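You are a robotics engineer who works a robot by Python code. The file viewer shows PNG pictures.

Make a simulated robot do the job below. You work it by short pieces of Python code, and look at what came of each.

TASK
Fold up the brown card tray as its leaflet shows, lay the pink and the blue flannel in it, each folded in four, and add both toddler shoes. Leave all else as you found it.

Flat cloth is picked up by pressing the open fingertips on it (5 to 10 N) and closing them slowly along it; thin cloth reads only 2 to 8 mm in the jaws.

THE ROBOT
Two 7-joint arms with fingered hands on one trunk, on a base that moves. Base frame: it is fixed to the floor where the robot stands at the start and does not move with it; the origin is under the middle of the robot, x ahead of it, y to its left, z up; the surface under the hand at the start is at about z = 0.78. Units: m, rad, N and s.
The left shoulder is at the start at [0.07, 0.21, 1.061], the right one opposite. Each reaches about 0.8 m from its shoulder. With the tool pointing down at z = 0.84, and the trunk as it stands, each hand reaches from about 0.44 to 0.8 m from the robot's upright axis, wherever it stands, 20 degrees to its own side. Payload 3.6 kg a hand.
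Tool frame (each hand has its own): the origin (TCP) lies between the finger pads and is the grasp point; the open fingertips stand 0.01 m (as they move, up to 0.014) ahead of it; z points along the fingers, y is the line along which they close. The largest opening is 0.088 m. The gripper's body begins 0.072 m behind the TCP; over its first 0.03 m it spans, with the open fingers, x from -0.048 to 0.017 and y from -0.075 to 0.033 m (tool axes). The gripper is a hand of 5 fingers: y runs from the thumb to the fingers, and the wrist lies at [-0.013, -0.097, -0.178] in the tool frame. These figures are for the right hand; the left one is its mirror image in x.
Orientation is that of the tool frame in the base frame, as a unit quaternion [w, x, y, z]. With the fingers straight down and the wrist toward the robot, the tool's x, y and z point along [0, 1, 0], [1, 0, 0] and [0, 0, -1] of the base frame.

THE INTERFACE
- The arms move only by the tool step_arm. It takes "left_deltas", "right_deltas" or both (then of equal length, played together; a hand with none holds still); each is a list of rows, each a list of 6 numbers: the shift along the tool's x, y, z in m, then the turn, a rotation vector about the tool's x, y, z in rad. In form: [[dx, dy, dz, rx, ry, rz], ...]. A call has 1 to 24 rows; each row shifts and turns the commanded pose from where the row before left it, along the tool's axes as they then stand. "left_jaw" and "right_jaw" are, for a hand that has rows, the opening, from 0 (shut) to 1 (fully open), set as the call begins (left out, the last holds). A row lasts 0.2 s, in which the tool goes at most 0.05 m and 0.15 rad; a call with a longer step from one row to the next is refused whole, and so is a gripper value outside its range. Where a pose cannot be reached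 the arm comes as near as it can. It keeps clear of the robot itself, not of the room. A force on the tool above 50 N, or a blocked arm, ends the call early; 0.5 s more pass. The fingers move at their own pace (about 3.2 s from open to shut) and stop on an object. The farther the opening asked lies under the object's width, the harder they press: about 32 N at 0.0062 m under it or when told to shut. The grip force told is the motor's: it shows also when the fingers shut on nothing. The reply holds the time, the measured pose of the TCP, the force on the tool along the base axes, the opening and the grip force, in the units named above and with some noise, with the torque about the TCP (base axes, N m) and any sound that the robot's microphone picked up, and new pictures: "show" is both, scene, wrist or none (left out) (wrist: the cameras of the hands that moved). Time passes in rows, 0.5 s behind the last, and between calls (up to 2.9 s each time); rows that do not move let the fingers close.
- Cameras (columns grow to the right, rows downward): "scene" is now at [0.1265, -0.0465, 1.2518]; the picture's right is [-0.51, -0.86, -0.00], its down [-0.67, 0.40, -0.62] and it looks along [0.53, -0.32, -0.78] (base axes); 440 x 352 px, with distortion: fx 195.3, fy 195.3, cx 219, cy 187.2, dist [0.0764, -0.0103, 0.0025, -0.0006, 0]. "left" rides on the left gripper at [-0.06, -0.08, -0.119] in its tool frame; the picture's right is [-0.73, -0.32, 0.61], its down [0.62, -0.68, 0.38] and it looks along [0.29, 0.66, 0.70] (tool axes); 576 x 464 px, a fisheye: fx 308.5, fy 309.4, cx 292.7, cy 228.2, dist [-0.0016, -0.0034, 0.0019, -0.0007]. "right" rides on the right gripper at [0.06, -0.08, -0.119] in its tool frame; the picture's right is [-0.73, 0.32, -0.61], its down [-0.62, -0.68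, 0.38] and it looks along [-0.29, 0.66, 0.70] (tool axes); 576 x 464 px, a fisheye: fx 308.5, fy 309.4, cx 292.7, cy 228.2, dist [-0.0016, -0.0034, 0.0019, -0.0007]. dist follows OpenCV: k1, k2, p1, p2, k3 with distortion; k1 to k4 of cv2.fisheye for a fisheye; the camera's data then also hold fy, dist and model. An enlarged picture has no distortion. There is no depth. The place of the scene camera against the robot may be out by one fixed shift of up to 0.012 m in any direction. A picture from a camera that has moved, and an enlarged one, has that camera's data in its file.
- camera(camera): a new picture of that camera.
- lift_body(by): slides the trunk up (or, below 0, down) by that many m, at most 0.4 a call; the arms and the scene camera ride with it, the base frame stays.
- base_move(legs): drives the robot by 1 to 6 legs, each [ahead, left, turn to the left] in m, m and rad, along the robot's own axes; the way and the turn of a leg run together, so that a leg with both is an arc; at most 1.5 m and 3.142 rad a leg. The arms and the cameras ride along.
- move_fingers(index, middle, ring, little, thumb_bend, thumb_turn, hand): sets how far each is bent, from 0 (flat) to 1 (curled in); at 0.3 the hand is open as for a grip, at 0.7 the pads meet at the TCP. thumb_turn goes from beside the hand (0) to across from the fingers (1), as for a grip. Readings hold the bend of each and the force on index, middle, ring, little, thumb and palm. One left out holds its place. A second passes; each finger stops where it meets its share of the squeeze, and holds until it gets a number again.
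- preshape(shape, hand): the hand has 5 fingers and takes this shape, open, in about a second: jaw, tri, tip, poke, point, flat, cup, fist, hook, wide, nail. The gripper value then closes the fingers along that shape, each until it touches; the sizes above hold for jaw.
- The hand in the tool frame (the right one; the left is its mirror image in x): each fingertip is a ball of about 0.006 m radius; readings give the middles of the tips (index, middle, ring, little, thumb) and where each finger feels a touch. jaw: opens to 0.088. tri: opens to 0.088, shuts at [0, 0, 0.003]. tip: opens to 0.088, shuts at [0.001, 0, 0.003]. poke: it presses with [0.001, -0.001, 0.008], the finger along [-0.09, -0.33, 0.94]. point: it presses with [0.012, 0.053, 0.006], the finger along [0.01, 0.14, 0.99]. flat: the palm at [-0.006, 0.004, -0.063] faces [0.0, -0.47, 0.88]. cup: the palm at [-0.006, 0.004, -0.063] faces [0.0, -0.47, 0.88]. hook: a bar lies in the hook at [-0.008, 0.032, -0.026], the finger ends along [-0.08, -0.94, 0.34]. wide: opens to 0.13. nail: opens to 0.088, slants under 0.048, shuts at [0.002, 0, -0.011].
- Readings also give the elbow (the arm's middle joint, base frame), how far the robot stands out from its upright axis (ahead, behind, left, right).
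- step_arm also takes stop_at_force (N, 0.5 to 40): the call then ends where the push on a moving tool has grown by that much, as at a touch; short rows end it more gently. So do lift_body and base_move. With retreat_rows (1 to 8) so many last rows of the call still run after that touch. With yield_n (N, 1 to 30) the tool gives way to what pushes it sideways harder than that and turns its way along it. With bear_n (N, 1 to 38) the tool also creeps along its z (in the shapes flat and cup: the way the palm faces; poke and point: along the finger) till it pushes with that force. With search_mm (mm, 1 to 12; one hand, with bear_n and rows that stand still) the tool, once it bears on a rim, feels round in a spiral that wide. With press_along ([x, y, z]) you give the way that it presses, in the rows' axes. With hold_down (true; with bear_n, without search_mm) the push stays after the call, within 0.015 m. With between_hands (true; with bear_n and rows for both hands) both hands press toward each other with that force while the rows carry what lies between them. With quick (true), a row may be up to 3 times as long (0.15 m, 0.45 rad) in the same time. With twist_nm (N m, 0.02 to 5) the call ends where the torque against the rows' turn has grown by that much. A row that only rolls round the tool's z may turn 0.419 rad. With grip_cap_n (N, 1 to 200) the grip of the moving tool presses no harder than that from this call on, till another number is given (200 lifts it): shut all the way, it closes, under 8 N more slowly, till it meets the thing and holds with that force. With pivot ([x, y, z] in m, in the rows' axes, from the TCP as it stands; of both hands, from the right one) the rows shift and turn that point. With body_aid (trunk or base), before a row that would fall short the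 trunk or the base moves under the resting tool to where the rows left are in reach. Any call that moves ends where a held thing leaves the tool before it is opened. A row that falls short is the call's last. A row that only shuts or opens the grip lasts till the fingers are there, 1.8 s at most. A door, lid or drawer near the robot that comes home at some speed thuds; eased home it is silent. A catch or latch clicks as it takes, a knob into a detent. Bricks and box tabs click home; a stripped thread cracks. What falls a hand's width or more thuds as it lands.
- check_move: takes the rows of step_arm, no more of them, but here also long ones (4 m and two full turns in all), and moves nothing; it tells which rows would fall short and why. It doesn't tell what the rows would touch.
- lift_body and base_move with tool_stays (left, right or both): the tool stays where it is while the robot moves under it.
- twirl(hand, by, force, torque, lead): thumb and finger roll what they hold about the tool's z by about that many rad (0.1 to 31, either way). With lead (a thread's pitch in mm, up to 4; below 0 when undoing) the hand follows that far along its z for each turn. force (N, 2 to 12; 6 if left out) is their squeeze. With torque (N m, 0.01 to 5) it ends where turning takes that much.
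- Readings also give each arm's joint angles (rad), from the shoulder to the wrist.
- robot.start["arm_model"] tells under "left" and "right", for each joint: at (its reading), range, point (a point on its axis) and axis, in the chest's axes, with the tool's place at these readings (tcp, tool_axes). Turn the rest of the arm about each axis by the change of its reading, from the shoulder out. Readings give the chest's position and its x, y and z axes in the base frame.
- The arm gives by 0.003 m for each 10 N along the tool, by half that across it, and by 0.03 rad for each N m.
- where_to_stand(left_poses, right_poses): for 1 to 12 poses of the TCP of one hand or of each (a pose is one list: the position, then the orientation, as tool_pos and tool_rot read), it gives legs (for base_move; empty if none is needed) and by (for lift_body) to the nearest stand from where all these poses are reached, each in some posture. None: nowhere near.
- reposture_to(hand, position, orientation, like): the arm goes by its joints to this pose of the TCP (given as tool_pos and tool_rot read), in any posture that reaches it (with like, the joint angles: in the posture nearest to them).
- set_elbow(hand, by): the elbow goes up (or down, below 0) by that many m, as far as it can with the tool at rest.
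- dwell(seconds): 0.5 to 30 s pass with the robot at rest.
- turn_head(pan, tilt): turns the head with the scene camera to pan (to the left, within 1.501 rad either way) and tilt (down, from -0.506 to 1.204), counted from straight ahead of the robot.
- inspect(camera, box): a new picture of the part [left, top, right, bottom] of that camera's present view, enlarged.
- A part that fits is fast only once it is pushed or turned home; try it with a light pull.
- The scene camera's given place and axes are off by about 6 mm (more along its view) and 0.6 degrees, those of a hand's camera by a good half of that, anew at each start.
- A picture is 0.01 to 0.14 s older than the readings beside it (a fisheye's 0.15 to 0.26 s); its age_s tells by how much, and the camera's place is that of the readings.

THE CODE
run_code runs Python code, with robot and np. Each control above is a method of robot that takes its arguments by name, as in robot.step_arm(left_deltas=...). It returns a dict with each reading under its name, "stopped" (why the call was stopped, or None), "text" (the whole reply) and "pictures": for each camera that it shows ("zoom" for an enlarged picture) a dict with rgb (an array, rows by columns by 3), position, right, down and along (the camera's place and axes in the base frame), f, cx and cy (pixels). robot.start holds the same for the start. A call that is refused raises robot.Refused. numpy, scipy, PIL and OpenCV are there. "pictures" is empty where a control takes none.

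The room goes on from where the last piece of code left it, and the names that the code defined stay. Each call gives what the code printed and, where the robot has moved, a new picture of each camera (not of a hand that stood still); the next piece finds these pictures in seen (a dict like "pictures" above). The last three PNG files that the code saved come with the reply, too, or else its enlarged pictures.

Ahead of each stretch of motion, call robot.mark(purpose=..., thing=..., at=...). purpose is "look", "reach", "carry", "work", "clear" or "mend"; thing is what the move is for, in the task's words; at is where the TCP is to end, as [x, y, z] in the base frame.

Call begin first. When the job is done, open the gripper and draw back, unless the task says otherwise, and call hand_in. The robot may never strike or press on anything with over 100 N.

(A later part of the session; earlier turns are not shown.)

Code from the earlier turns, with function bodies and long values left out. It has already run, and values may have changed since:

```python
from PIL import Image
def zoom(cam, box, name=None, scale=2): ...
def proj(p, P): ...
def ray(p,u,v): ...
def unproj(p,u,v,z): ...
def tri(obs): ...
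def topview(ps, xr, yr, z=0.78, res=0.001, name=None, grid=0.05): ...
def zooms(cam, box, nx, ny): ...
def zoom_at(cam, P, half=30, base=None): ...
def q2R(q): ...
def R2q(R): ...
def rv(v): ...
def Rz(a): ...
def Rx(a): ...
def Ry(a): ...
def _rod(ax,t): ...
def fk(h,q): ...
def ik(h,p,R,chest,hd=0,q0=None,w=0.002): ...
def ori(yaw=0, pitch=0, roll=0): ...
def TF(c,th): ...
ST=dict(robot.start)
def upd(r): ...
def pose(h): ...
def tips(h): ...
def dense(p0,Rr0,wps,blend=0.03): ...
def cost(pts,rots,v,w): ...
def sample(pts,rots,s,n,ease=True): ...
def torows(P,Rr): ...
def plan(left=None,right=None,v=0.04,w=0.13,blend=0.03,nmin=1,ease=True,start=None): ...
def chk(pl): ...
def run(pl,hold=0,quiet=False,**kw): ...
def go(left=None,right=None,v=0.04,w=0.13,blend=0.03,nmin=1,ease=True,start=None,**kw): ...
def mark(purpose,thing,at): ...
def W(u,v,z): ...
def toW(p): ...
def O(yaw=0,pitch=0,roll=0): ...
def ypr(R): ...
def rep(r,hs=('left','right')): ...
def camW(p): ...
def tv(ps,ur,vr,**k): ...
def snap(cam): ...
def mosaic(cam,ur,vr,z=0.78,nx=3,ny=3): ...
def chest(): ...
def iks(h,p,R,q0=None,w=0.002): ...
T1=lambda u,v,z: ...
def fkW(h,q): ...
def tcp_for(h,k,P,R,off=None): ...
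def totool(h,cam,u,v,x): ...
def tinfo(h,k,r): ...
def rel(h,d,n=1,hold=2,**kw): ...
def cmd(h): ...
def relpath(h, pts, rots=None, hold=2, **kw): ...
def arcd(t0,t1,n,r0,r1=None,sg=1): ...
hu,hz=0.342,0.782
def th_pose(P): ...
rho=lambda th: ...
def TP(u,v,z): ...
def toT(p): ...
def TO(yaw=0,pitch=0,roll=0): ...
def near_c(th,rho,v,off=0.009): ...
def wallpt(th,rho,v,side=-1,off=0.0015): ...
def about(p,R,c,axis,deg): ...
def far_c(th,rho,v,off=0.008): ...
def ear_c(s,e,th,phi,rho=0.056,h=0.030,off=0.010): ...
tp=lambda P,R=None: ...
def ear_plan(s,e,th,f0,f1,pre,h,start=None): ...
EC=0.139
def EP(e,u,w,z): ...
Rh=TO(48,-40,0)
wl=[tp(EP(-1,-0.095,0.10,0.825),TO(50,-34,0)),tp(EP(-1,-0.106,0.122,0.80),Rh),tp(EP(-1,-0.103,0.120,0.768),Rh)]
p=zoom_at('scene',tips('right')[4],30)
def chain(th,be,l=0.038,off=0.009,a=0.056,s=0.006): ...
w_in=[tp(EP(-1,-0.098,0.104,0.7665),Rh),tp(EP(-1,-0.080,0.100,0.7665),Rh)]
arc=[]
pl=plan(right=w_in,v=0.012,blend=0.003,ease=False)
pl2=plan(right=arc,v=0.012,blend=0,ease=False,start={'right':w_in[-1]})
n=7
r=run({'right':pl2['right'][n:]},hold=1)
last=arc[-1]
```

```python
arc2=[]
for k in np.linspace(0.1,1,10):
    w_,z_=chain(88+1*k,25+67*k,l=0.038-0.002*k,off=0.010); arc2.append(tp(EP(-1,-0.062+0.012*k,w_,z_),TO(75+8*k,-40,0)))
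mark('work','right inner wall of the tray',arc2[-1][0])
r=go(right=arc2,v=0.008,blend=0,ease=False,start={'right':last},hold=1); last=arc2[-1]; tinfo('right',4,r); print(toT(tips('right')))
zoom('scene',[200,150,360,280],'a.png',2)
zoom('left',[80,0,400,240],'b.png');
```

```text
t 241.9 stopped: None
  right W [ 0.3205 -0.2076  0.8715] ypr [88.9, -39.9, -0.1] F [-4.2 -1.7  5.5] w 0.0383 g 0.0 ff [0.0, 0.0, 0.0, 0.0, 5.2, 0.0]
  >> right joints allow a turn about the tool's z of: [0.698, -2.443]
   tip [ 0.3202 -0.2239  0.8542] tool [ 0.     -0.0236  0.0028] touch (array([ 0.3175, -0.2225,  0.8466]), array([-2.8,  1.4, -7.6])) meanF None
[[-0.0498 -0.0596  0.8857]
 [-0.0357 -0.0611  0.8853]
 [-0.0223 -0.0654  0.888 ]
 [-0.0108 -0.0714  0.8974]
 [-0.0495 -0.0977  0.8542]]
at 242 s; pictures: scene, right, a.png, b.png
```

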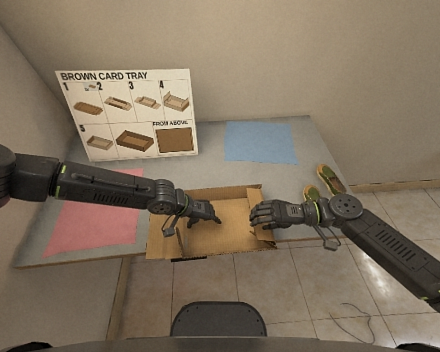

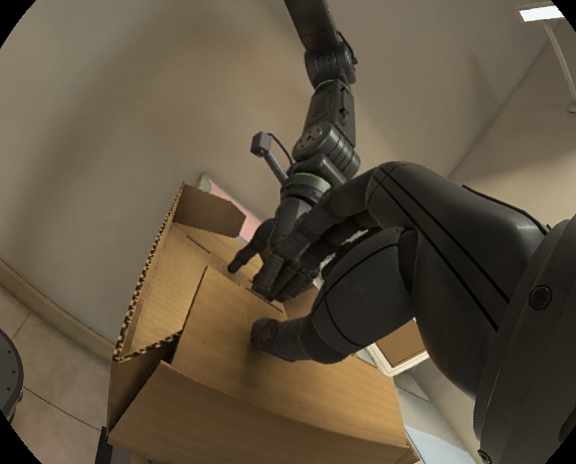

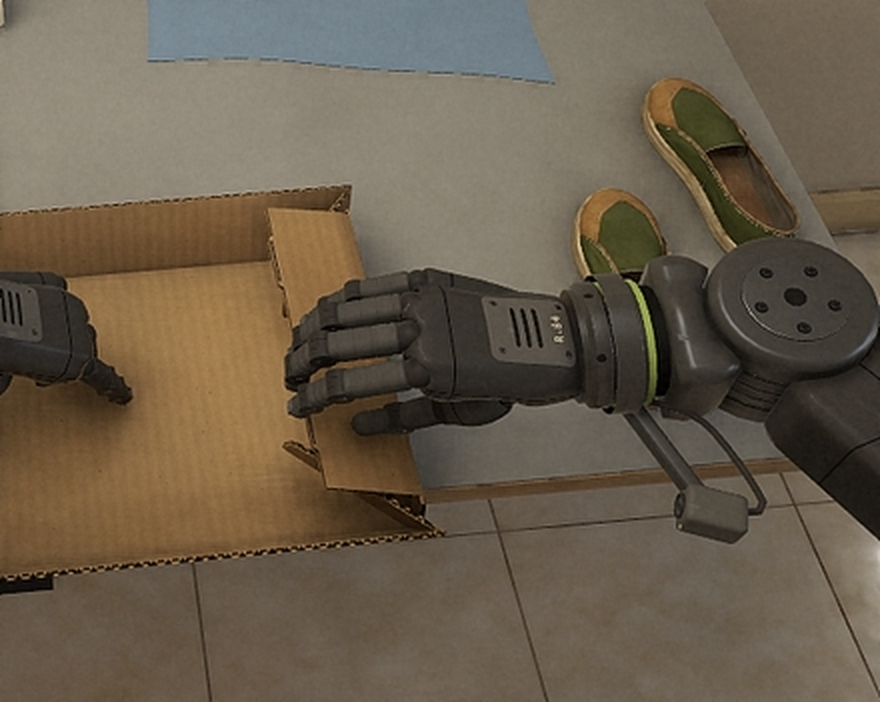

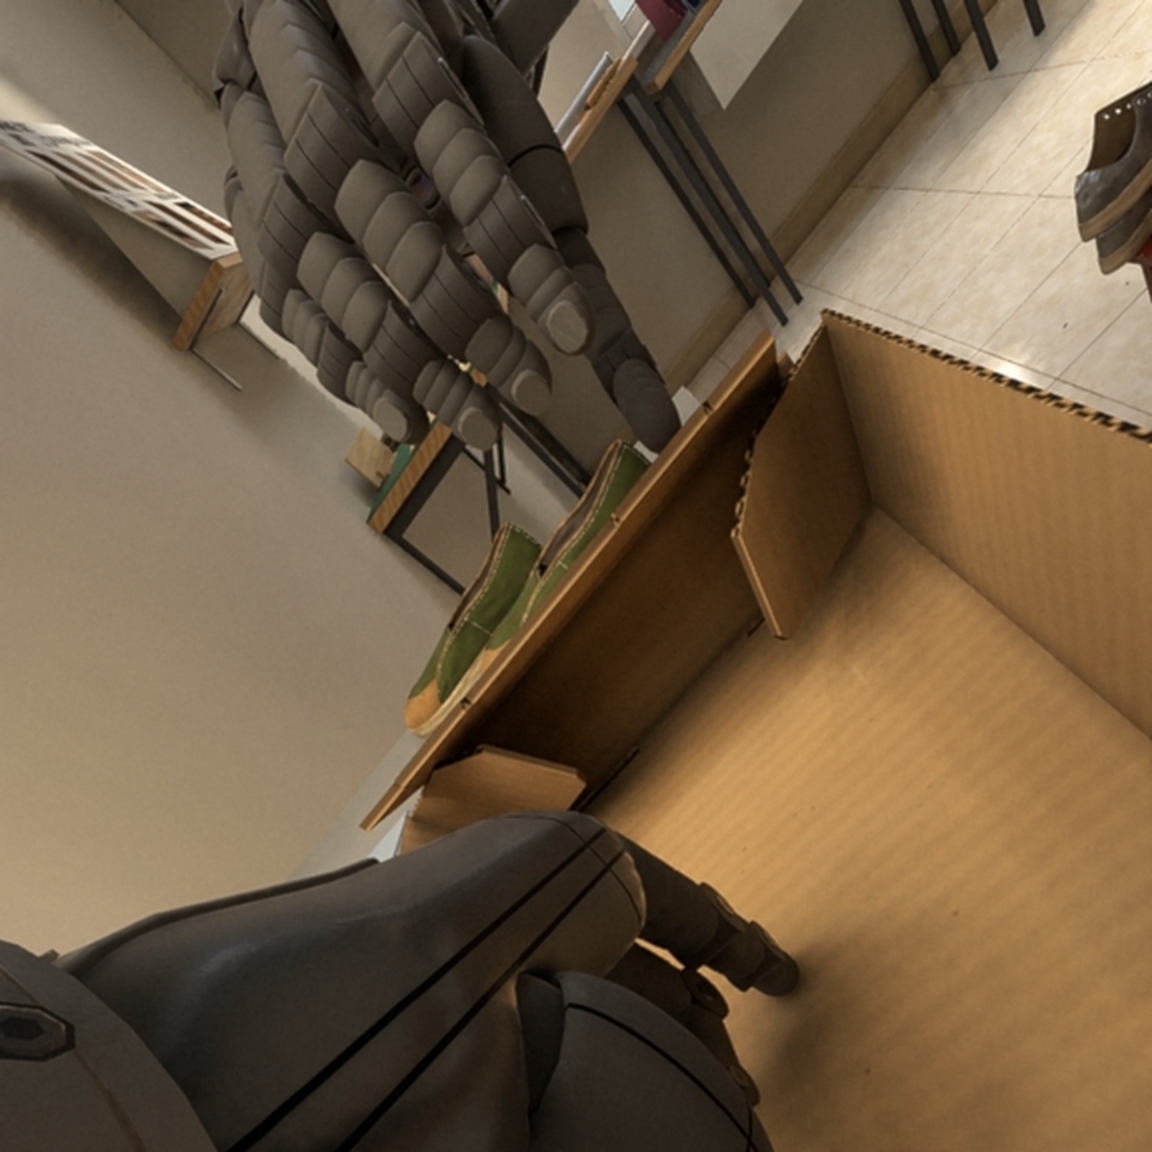

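```python
wb=[]
for th,be in ((89,75),(86,60),(78,48),(66,40),(54,35),(42,30)):
    w_,z_=chain(th,be,l=0.036,off=0.010); wb.append(tp(EP(-1,-0.045,w_,z_),TO(86,-40,0)))
r=go(right=wb,v=0.015,blend=0.004,ease=False,start={'right':last},hold=1); last=wb[-1]; tinfo('right',4,r); print(toT(tips('right')))
S=zoom('scene',[200,150,360,280],'a.png',3)
Lz=zoom('left',[80,0,400,240],'b.png');
```

```text
t 246.8 stopped: None
  right W [ 0.3353 -0.3114  0.8731] ypr [91.8, -40.3, -0.2] F [-2.3 -0.4  0. ] w 0.0394 g 0.1 ff [0.0, 0.1, 0.0, 0.0, 0.0, 0.0]
  >> right joints allow a turn about the tool's z of: [1.222, -1.396]
   tip [ 0.3353 -0.3285  0.8542] tool [ 0.0006 -0.0253  0.0033] touch None meanF None
[[-0.0465 -0.1645  0.8874]
 [-0.0323 -0.1653  0.8871]
 [-0.0188 -0.1689  0.8898]
 [-0.0069 -0.1744  0.8991]
 [-0.0449 -0.2033  0.8542]]
at 248 s; pictures: scene, right, a.png, b.png
```

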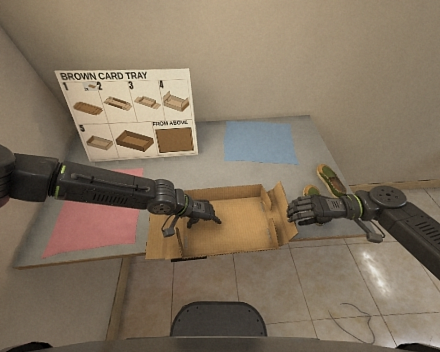

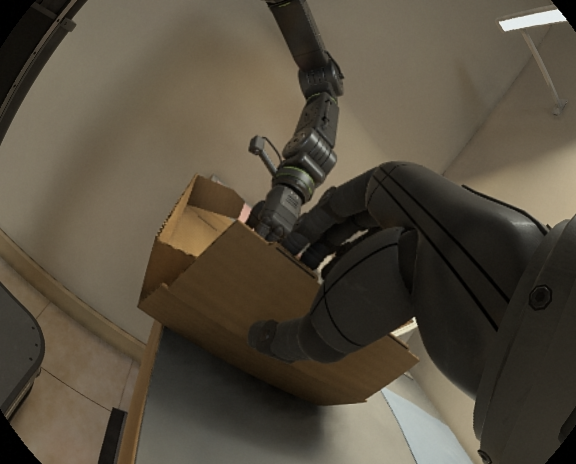

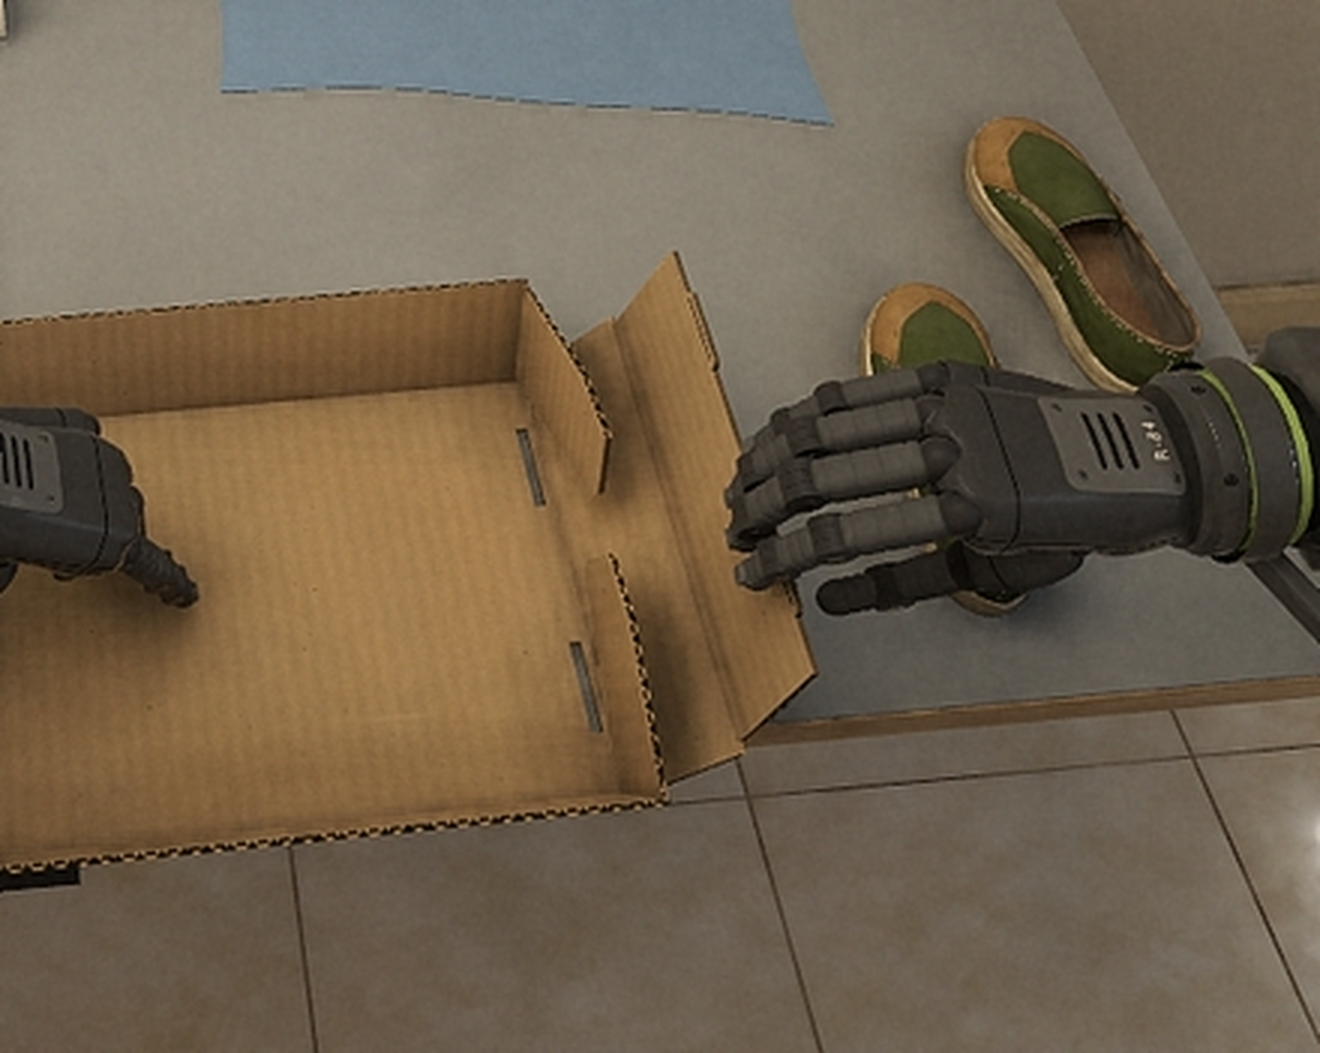

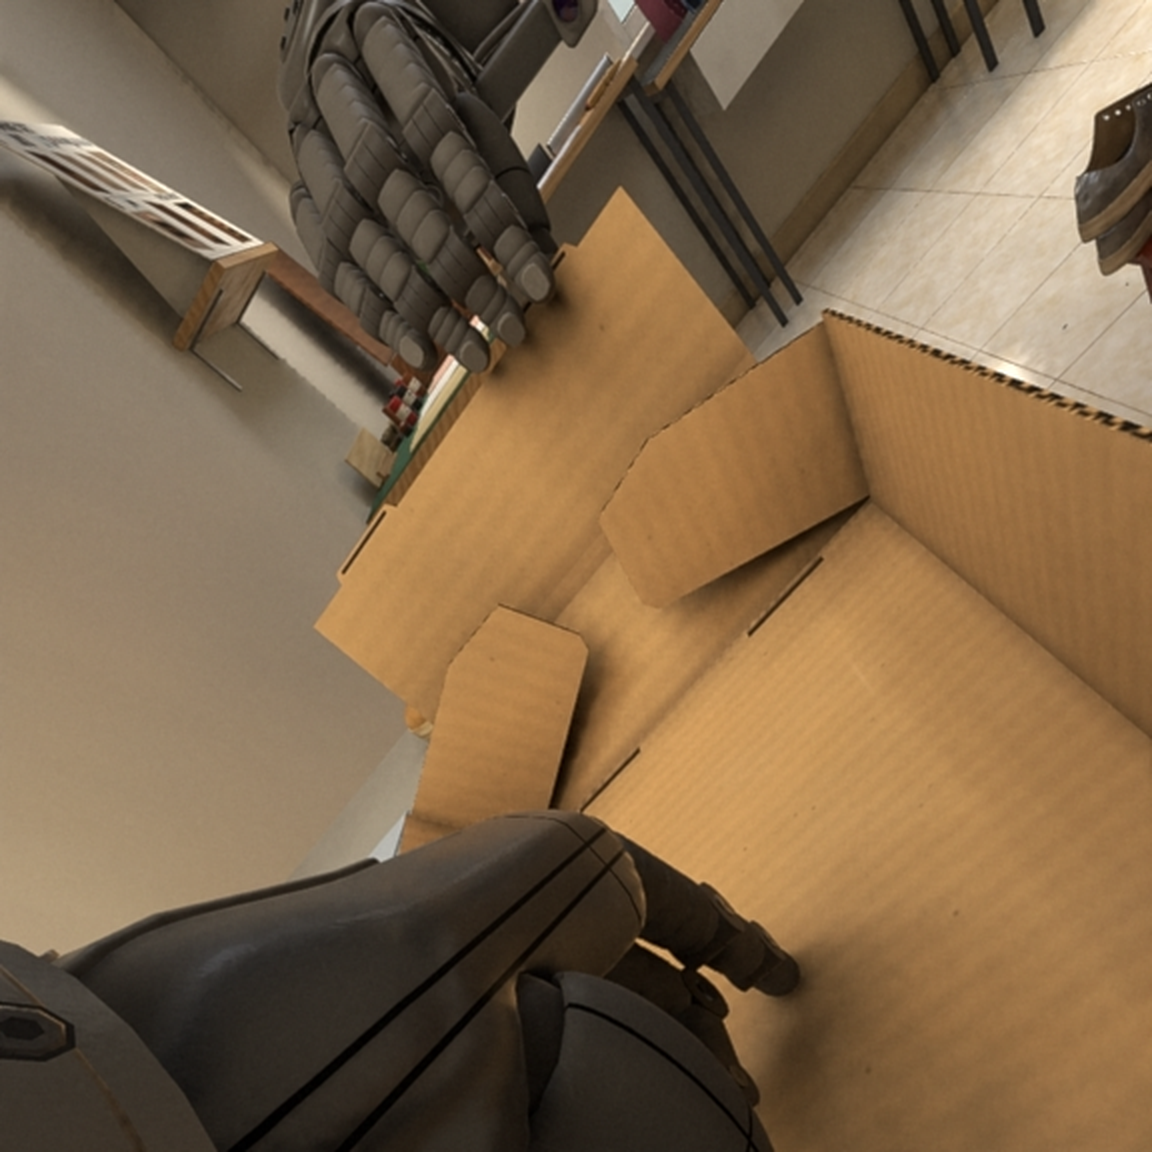

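```python
def onu(p,x,y,u0,sc):
    o=toT(p['position']); d=toT(p['position']+ray(p,x/sc,y/sc))-o; return o+d*(u0-o[0])/d[0]
for nm,x,y,u0 in (('tip near',817,672,-0.0875),('crease near',743,753,-0.0945),('tip far',676,251,0.0875),('crease far',612,318,0.0945),('nearwall top',665,802,-0.11),('farwall top',527,280,0.11)):
    P=onu(S,x,y,u0,3); print(nm,'w %.4f z %.4f'%(-P[1]-EC,P[2]))
for nm,x,y,u0 in (('tip near',621,186,-0.0875),('tip far',315,627,0.0875)):
    P=onu(Lz,x,y,u0,2); print(nm,'w %.4f z %.4f'%(-P[1]-EC,P[2]))
print(toT(tri([(S,817/3,672/3),(Lz,621/2,186/2)])[0]),toT(tri([(S,676/3,251/3),(Lz,315/2,627/2)])[0]),toT(tri([(S,665/3,802/3),(Lz,823/2,312/2)])[0]))
```

```text
tip near w 0.0413 z 0.8850
crease near w 0.0316 z 0.8264
tip far w 0.0427 z 0.8814
crease far w 0.0318 z 0.8245
nearwall top w -0.0023 z 0.8305
farwall top w -0.0035 z 0.8357
tip near w 0.0975 z 0.8795
tip far w 0.0317 z 0.8842
[-0.085  -0.1817  0.8828] [ 0.0896 -0.1808  0.8826] [-0.108  -0.1372  0.8313]
at 248 s; pictures: none, as the robot has not moved
```

```python
tf=np.array([0.0,0.0302,0.003])
fp=lambda P,R:(P-R@tf,R)
U0=-0.008
w0=[fp(EP(-1,-0.035,0.034,0.899),TO(88,-38,0)),fp(EP(-1,-0.018,0.060,0.897),TO(90,-36,0)),fp(EP(-1,U0,0.057,0.870),TO(90,-35,0))]
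w1=[]
for th,be,pt in ((54,27,-35),(62,36,-35),(69,48,-35),(74,62,-34),(76,80,-32),(76,94,-30),(77,106,-28)):
    w_,z_=chain(th,be,l=0.040,off=0.008); w1.append(fp(EP(-1,U0,w_,z_),TO(90,pt,0))); print(th,be,round(w_,4),round(z_,4))
pl=plan(right=w0,v=0.016,blend=0.005,ease=False); pl2=plan(right=w1,v=0.010,blend=0.003,ease=False,start={'right':w0[-1]})
chk({'right':pl['right']+pl2['right']})
mark('work','right inner wall of the tray',w1[-1][0])
r=run({'right':pl['right']+pl2['right']},right_jaw=0.55,hold=1); last=w1[-1]; print(toT(tips('right')),r.get('right_touch'))
S=zoom('scene',[200,150,360,280],'a.png',3)
Lz=zoom('left',[80,0,400,240],'b.png');
```

```text
54 27 0.0494 0.8701
62 36 0.0297 0.8771
69 48 0.0087 0.8785
74 62 -0.0093 0.8742
76 80 -0.0224 0.8643
76 94 -0.0277 0.8552
77 106 -0.0316 0.8461
16 rows; every row is in reach
right fingertips at the last pose, as now bent (base frame): [[0.289, -0.315, 0.843], [0.303, -0.316, 0.844], [0.317, -0.32, 0.846], [0.329, -0.325, 0.856], [0.287, -0.36, 0.82]]
t 253.8 stopped: None
  right W [ 0.3656 -0.2581  0.8383] ypr [95.7, -28.7, 0.0] F [-1.2 -3.2  9. ] w 0.052 g 0.0 ff [4.4, 4.5, 0.0, 0.0, 0.0, 0.0]
  >> right joints allow a turn about the tool's z of: [0.873, -1.92]
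[[-0.0123 -0.1068  0.8503]
 [ 0.0012 -0.1062  0.8515]
 [ 0.0146 -0.1106  0.8524]
 [ 0.0286 -0.1129  0.8628]
 [-0.0078 -0.1612  0.8215]] [[0.0079, 0.0342, 0.0099], [-0.0077, 0.031, 0.0109], None, None, None]
at 255 s; pictures: scene, right, a.png, b.png
```

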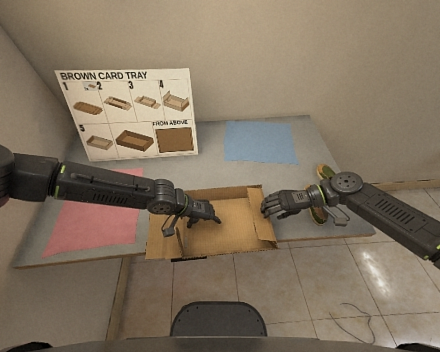

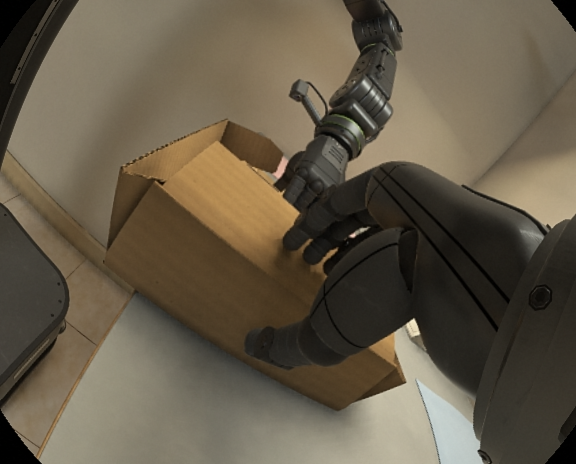

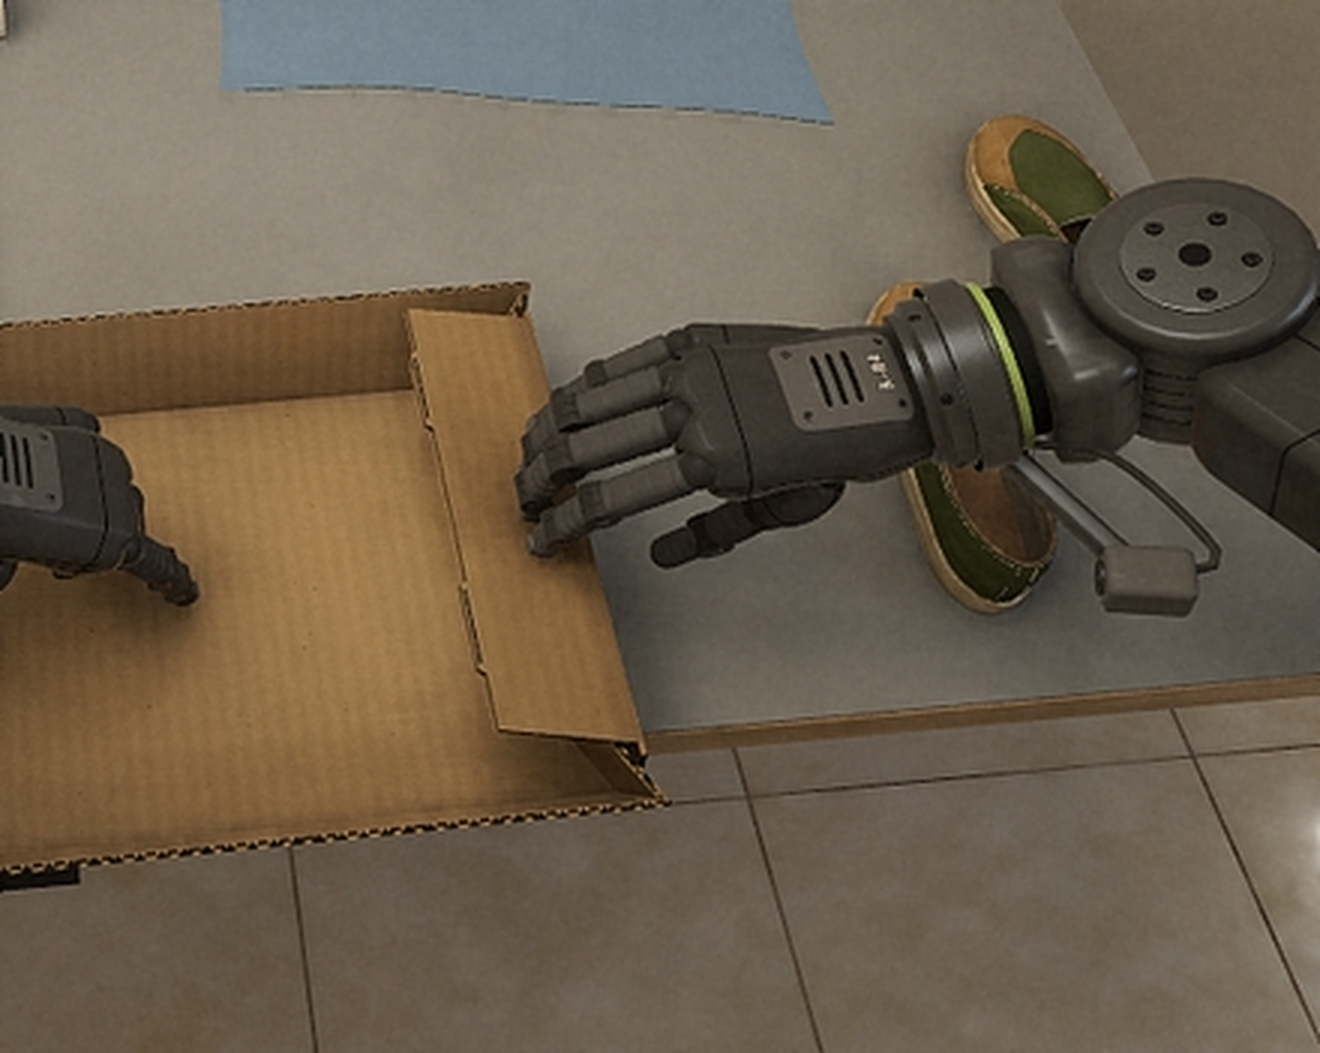

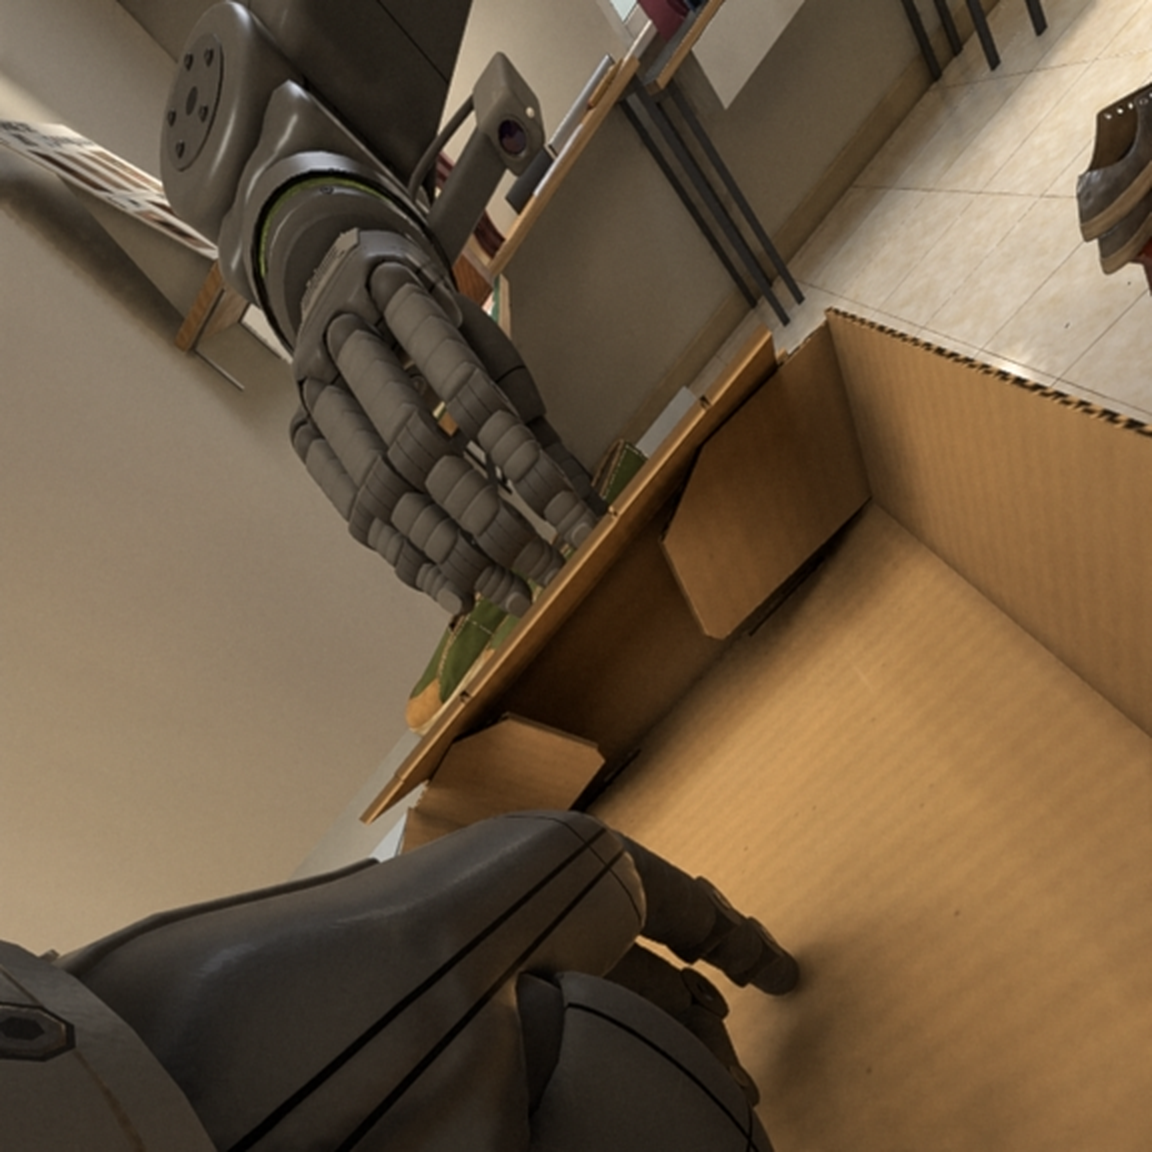

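```python
import inspect as _i
zoom('scene',[200,150,360,280],'a.png',3)
zoom('left',[80,0,400,240],'b.png')
```

```text
at 257 s; pictures: a.png, b.png
```

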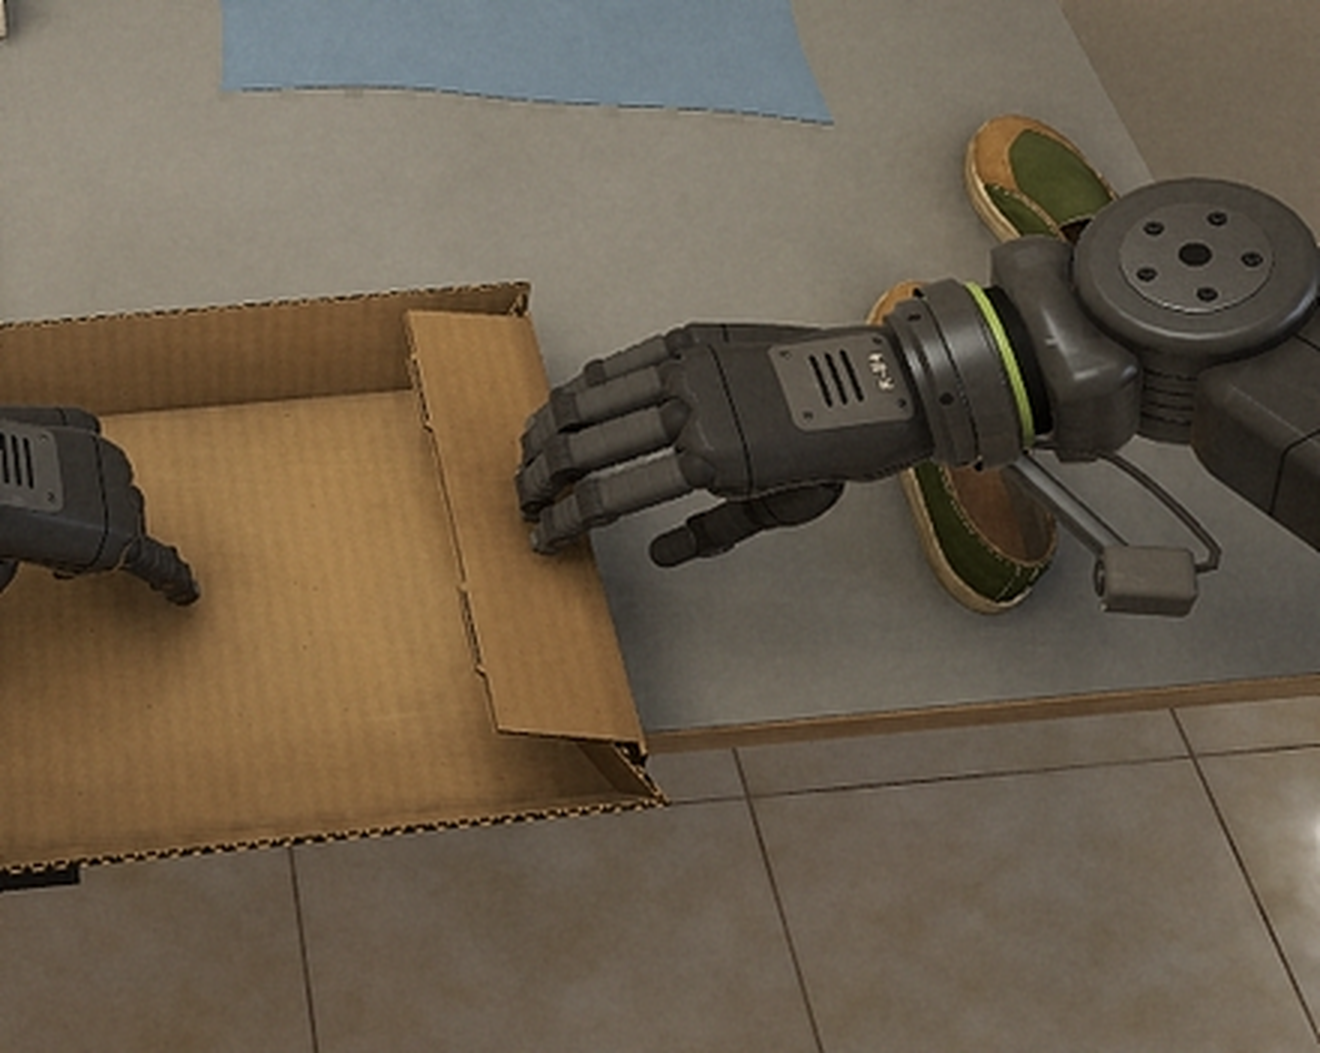

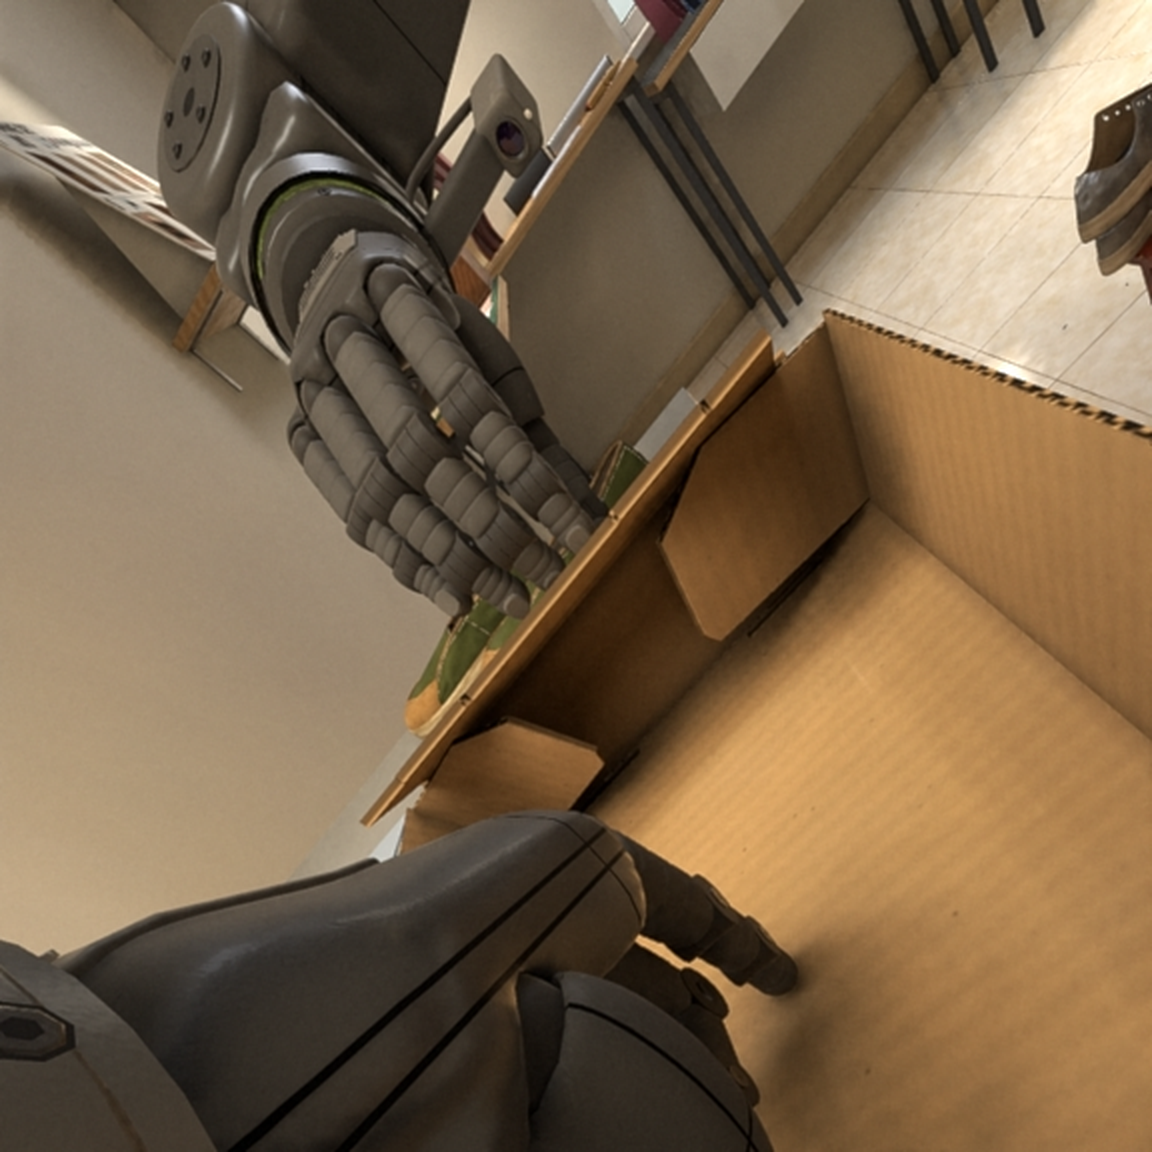

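```python
print(toT(last[0]),ypr(last[1]), toT(cmd('right')[0]), toT(pose('right')[0]), U0)
R=TO(90,-28)
tgt=fp(EP(-1,U0,-0.017,0.846),R)
mark('work','brown card tray',tgt[0])
r=go(right=[tgt],v=0.006,start={'right':last},hold=3,stop_at_force=15)
last=tgt
print(np.round([toT(t) for t in tips('right')],4)); print(np.round(toW(r['right_mean force']),2))
zoom('scene',[200,150,360,280],'a.png',3)
zoom('left',[80,0,400,240],'b.png')
```

```text
[-0.008  -0.1355  0.8345] [95.7, -28.0, 0.0] [-0.0083 -0.136   0.8334] [-0.0078 -0.1362  0.8383] -0.008
t 261.4 stopped: None
  right W [ 0.3672 -0.2718  0.8364] ypr [95.6, -28.4, 0.2] F [-1.1 -1.9  5.8] w 0.0496 g 0.1 ff [5.3, 0.8, 0.0, 0.1, 0.0, 0.0]
  >> right joints allow a turn about the tool's z of: [0.873, -1.745]
[[-0.0121 -0.12    0.8489]
 [ 0.0018 -0.1233  0.8466]
 [ 0.0149 -0.1244  0.8503]
 [ 0.029  -0.1266  0.8606]
 [-0.008  -0.1759  0.8183]]
[-1.08 -1.78  5.59]
at 262 s; pictures: scene, right, a.png, b.png
```

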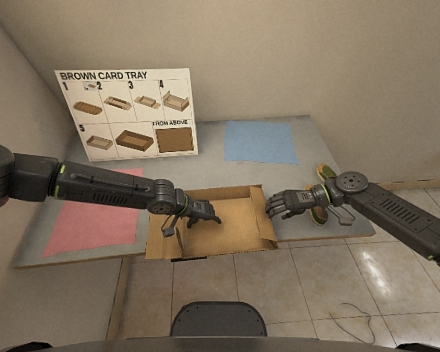

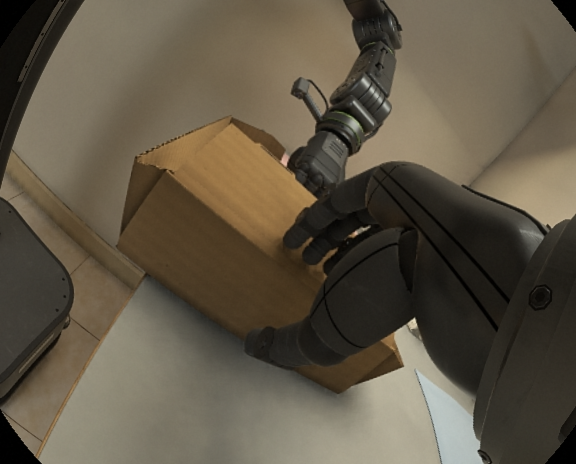

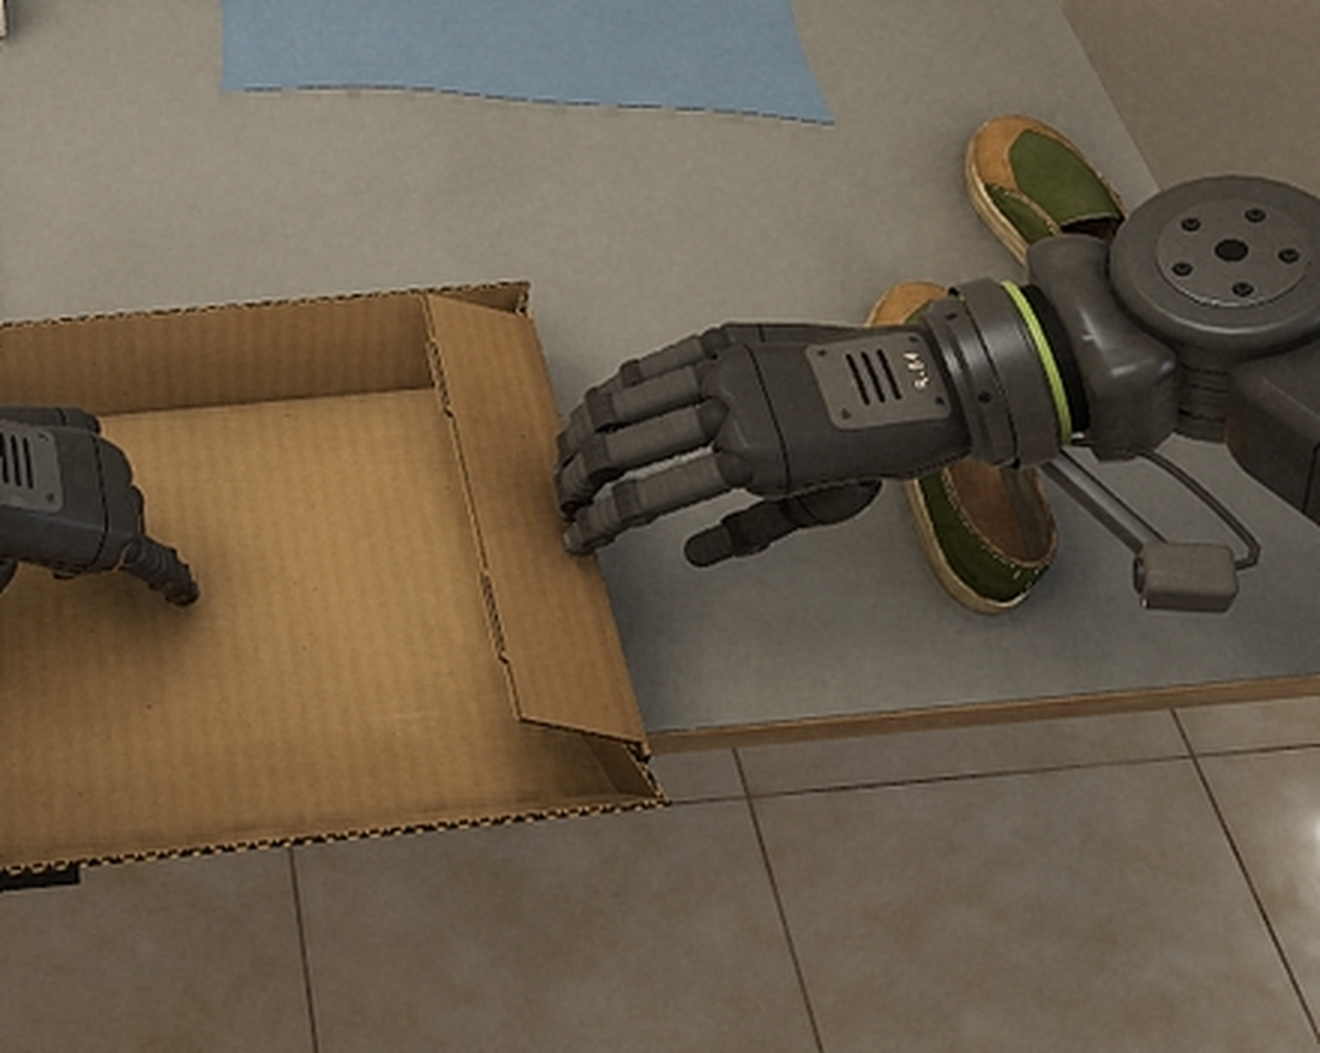

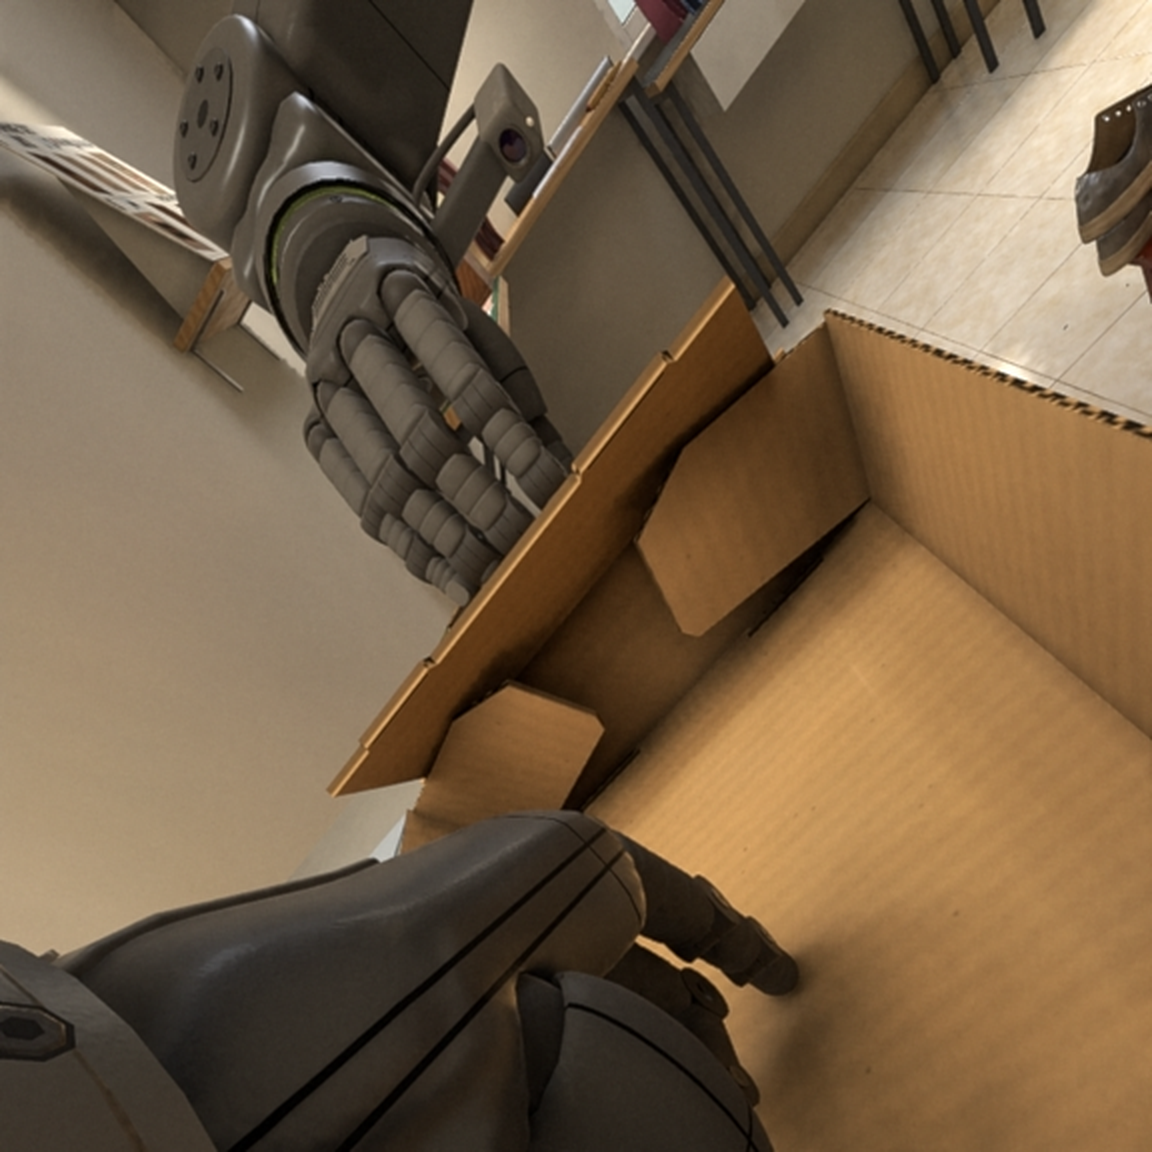

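```python
pa=zoom('scene',[200,150,360,280]); pb=zoom('left',[80,0,400,240]); pc=zoom('right',[100,90,300,260],'c.png',2)
print(pa['rgb'].shape,pb['rgb'].shape,pc['rgb'].shape)
for nm,a,b in [('tip near',(522,718),(728,278)),('hinge near',(640,742),(775,365)),('near wall top',(665,801),(828,313)),('tip far',(427,294),(331,794)),('hinge far',(528,318),(425,777))]:
    try:
        print(nm, np.round(onu(pa,*a,-0.0875 if 'near' in nm else 0.0875,3),4), np.round(onu(pb,*b,-0.0875 if 'near' in nm else 0.0875,2),4))
        print('   ',tri([(pa,a[0]/3,a[1]/3),(pb,b[0]/2,b[1]/2)]))
    except Exception as e: print(e)
```

```text
(351, 440, 3) (576, 576, 3) (576, 576, 3)
tip near [-0.0875 -0.0841  0.8666] [-0.0875 -0.1182  0.8597]
    (array([ 0.2219, -0.2777,  0.865 ]), [0.0015231806420749354, 0.0015231806420749193])
hinge near [-0.0875 -0.1342  0.8275] [-0.0875 -0.1415  0.8321]
    (array([ 0.2123, -0.3245,  0.8338]), [0.0014221929724801336, 0.0014221929724801932])
near wall top [-0.0875 -0.164   0.7471] [-0.0875 -0.0203  0.8621]
    (array([ 0.1914, -0.3258,  0.8307]), [0.001434880052826953, 0.0014348800528270163])
tip far [ 0.0875 -0.0845  0.8646] [ 0.0875 -0.0777  0.866 ]
    (array([ 0.3952, -0.3026,  0.8643]), [0.0017844033425769585, 0.0017844033425768063])
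hinge far [ 0.0875 -0.1299  0.8405] [ 0.0875 -0.1171  0.8397]
    (array([ 0.3915, -0.3496,  0.8355]), [0.0021147409509572556, 0.0021147409509572153])
at 264 s; pictures: c.png
```

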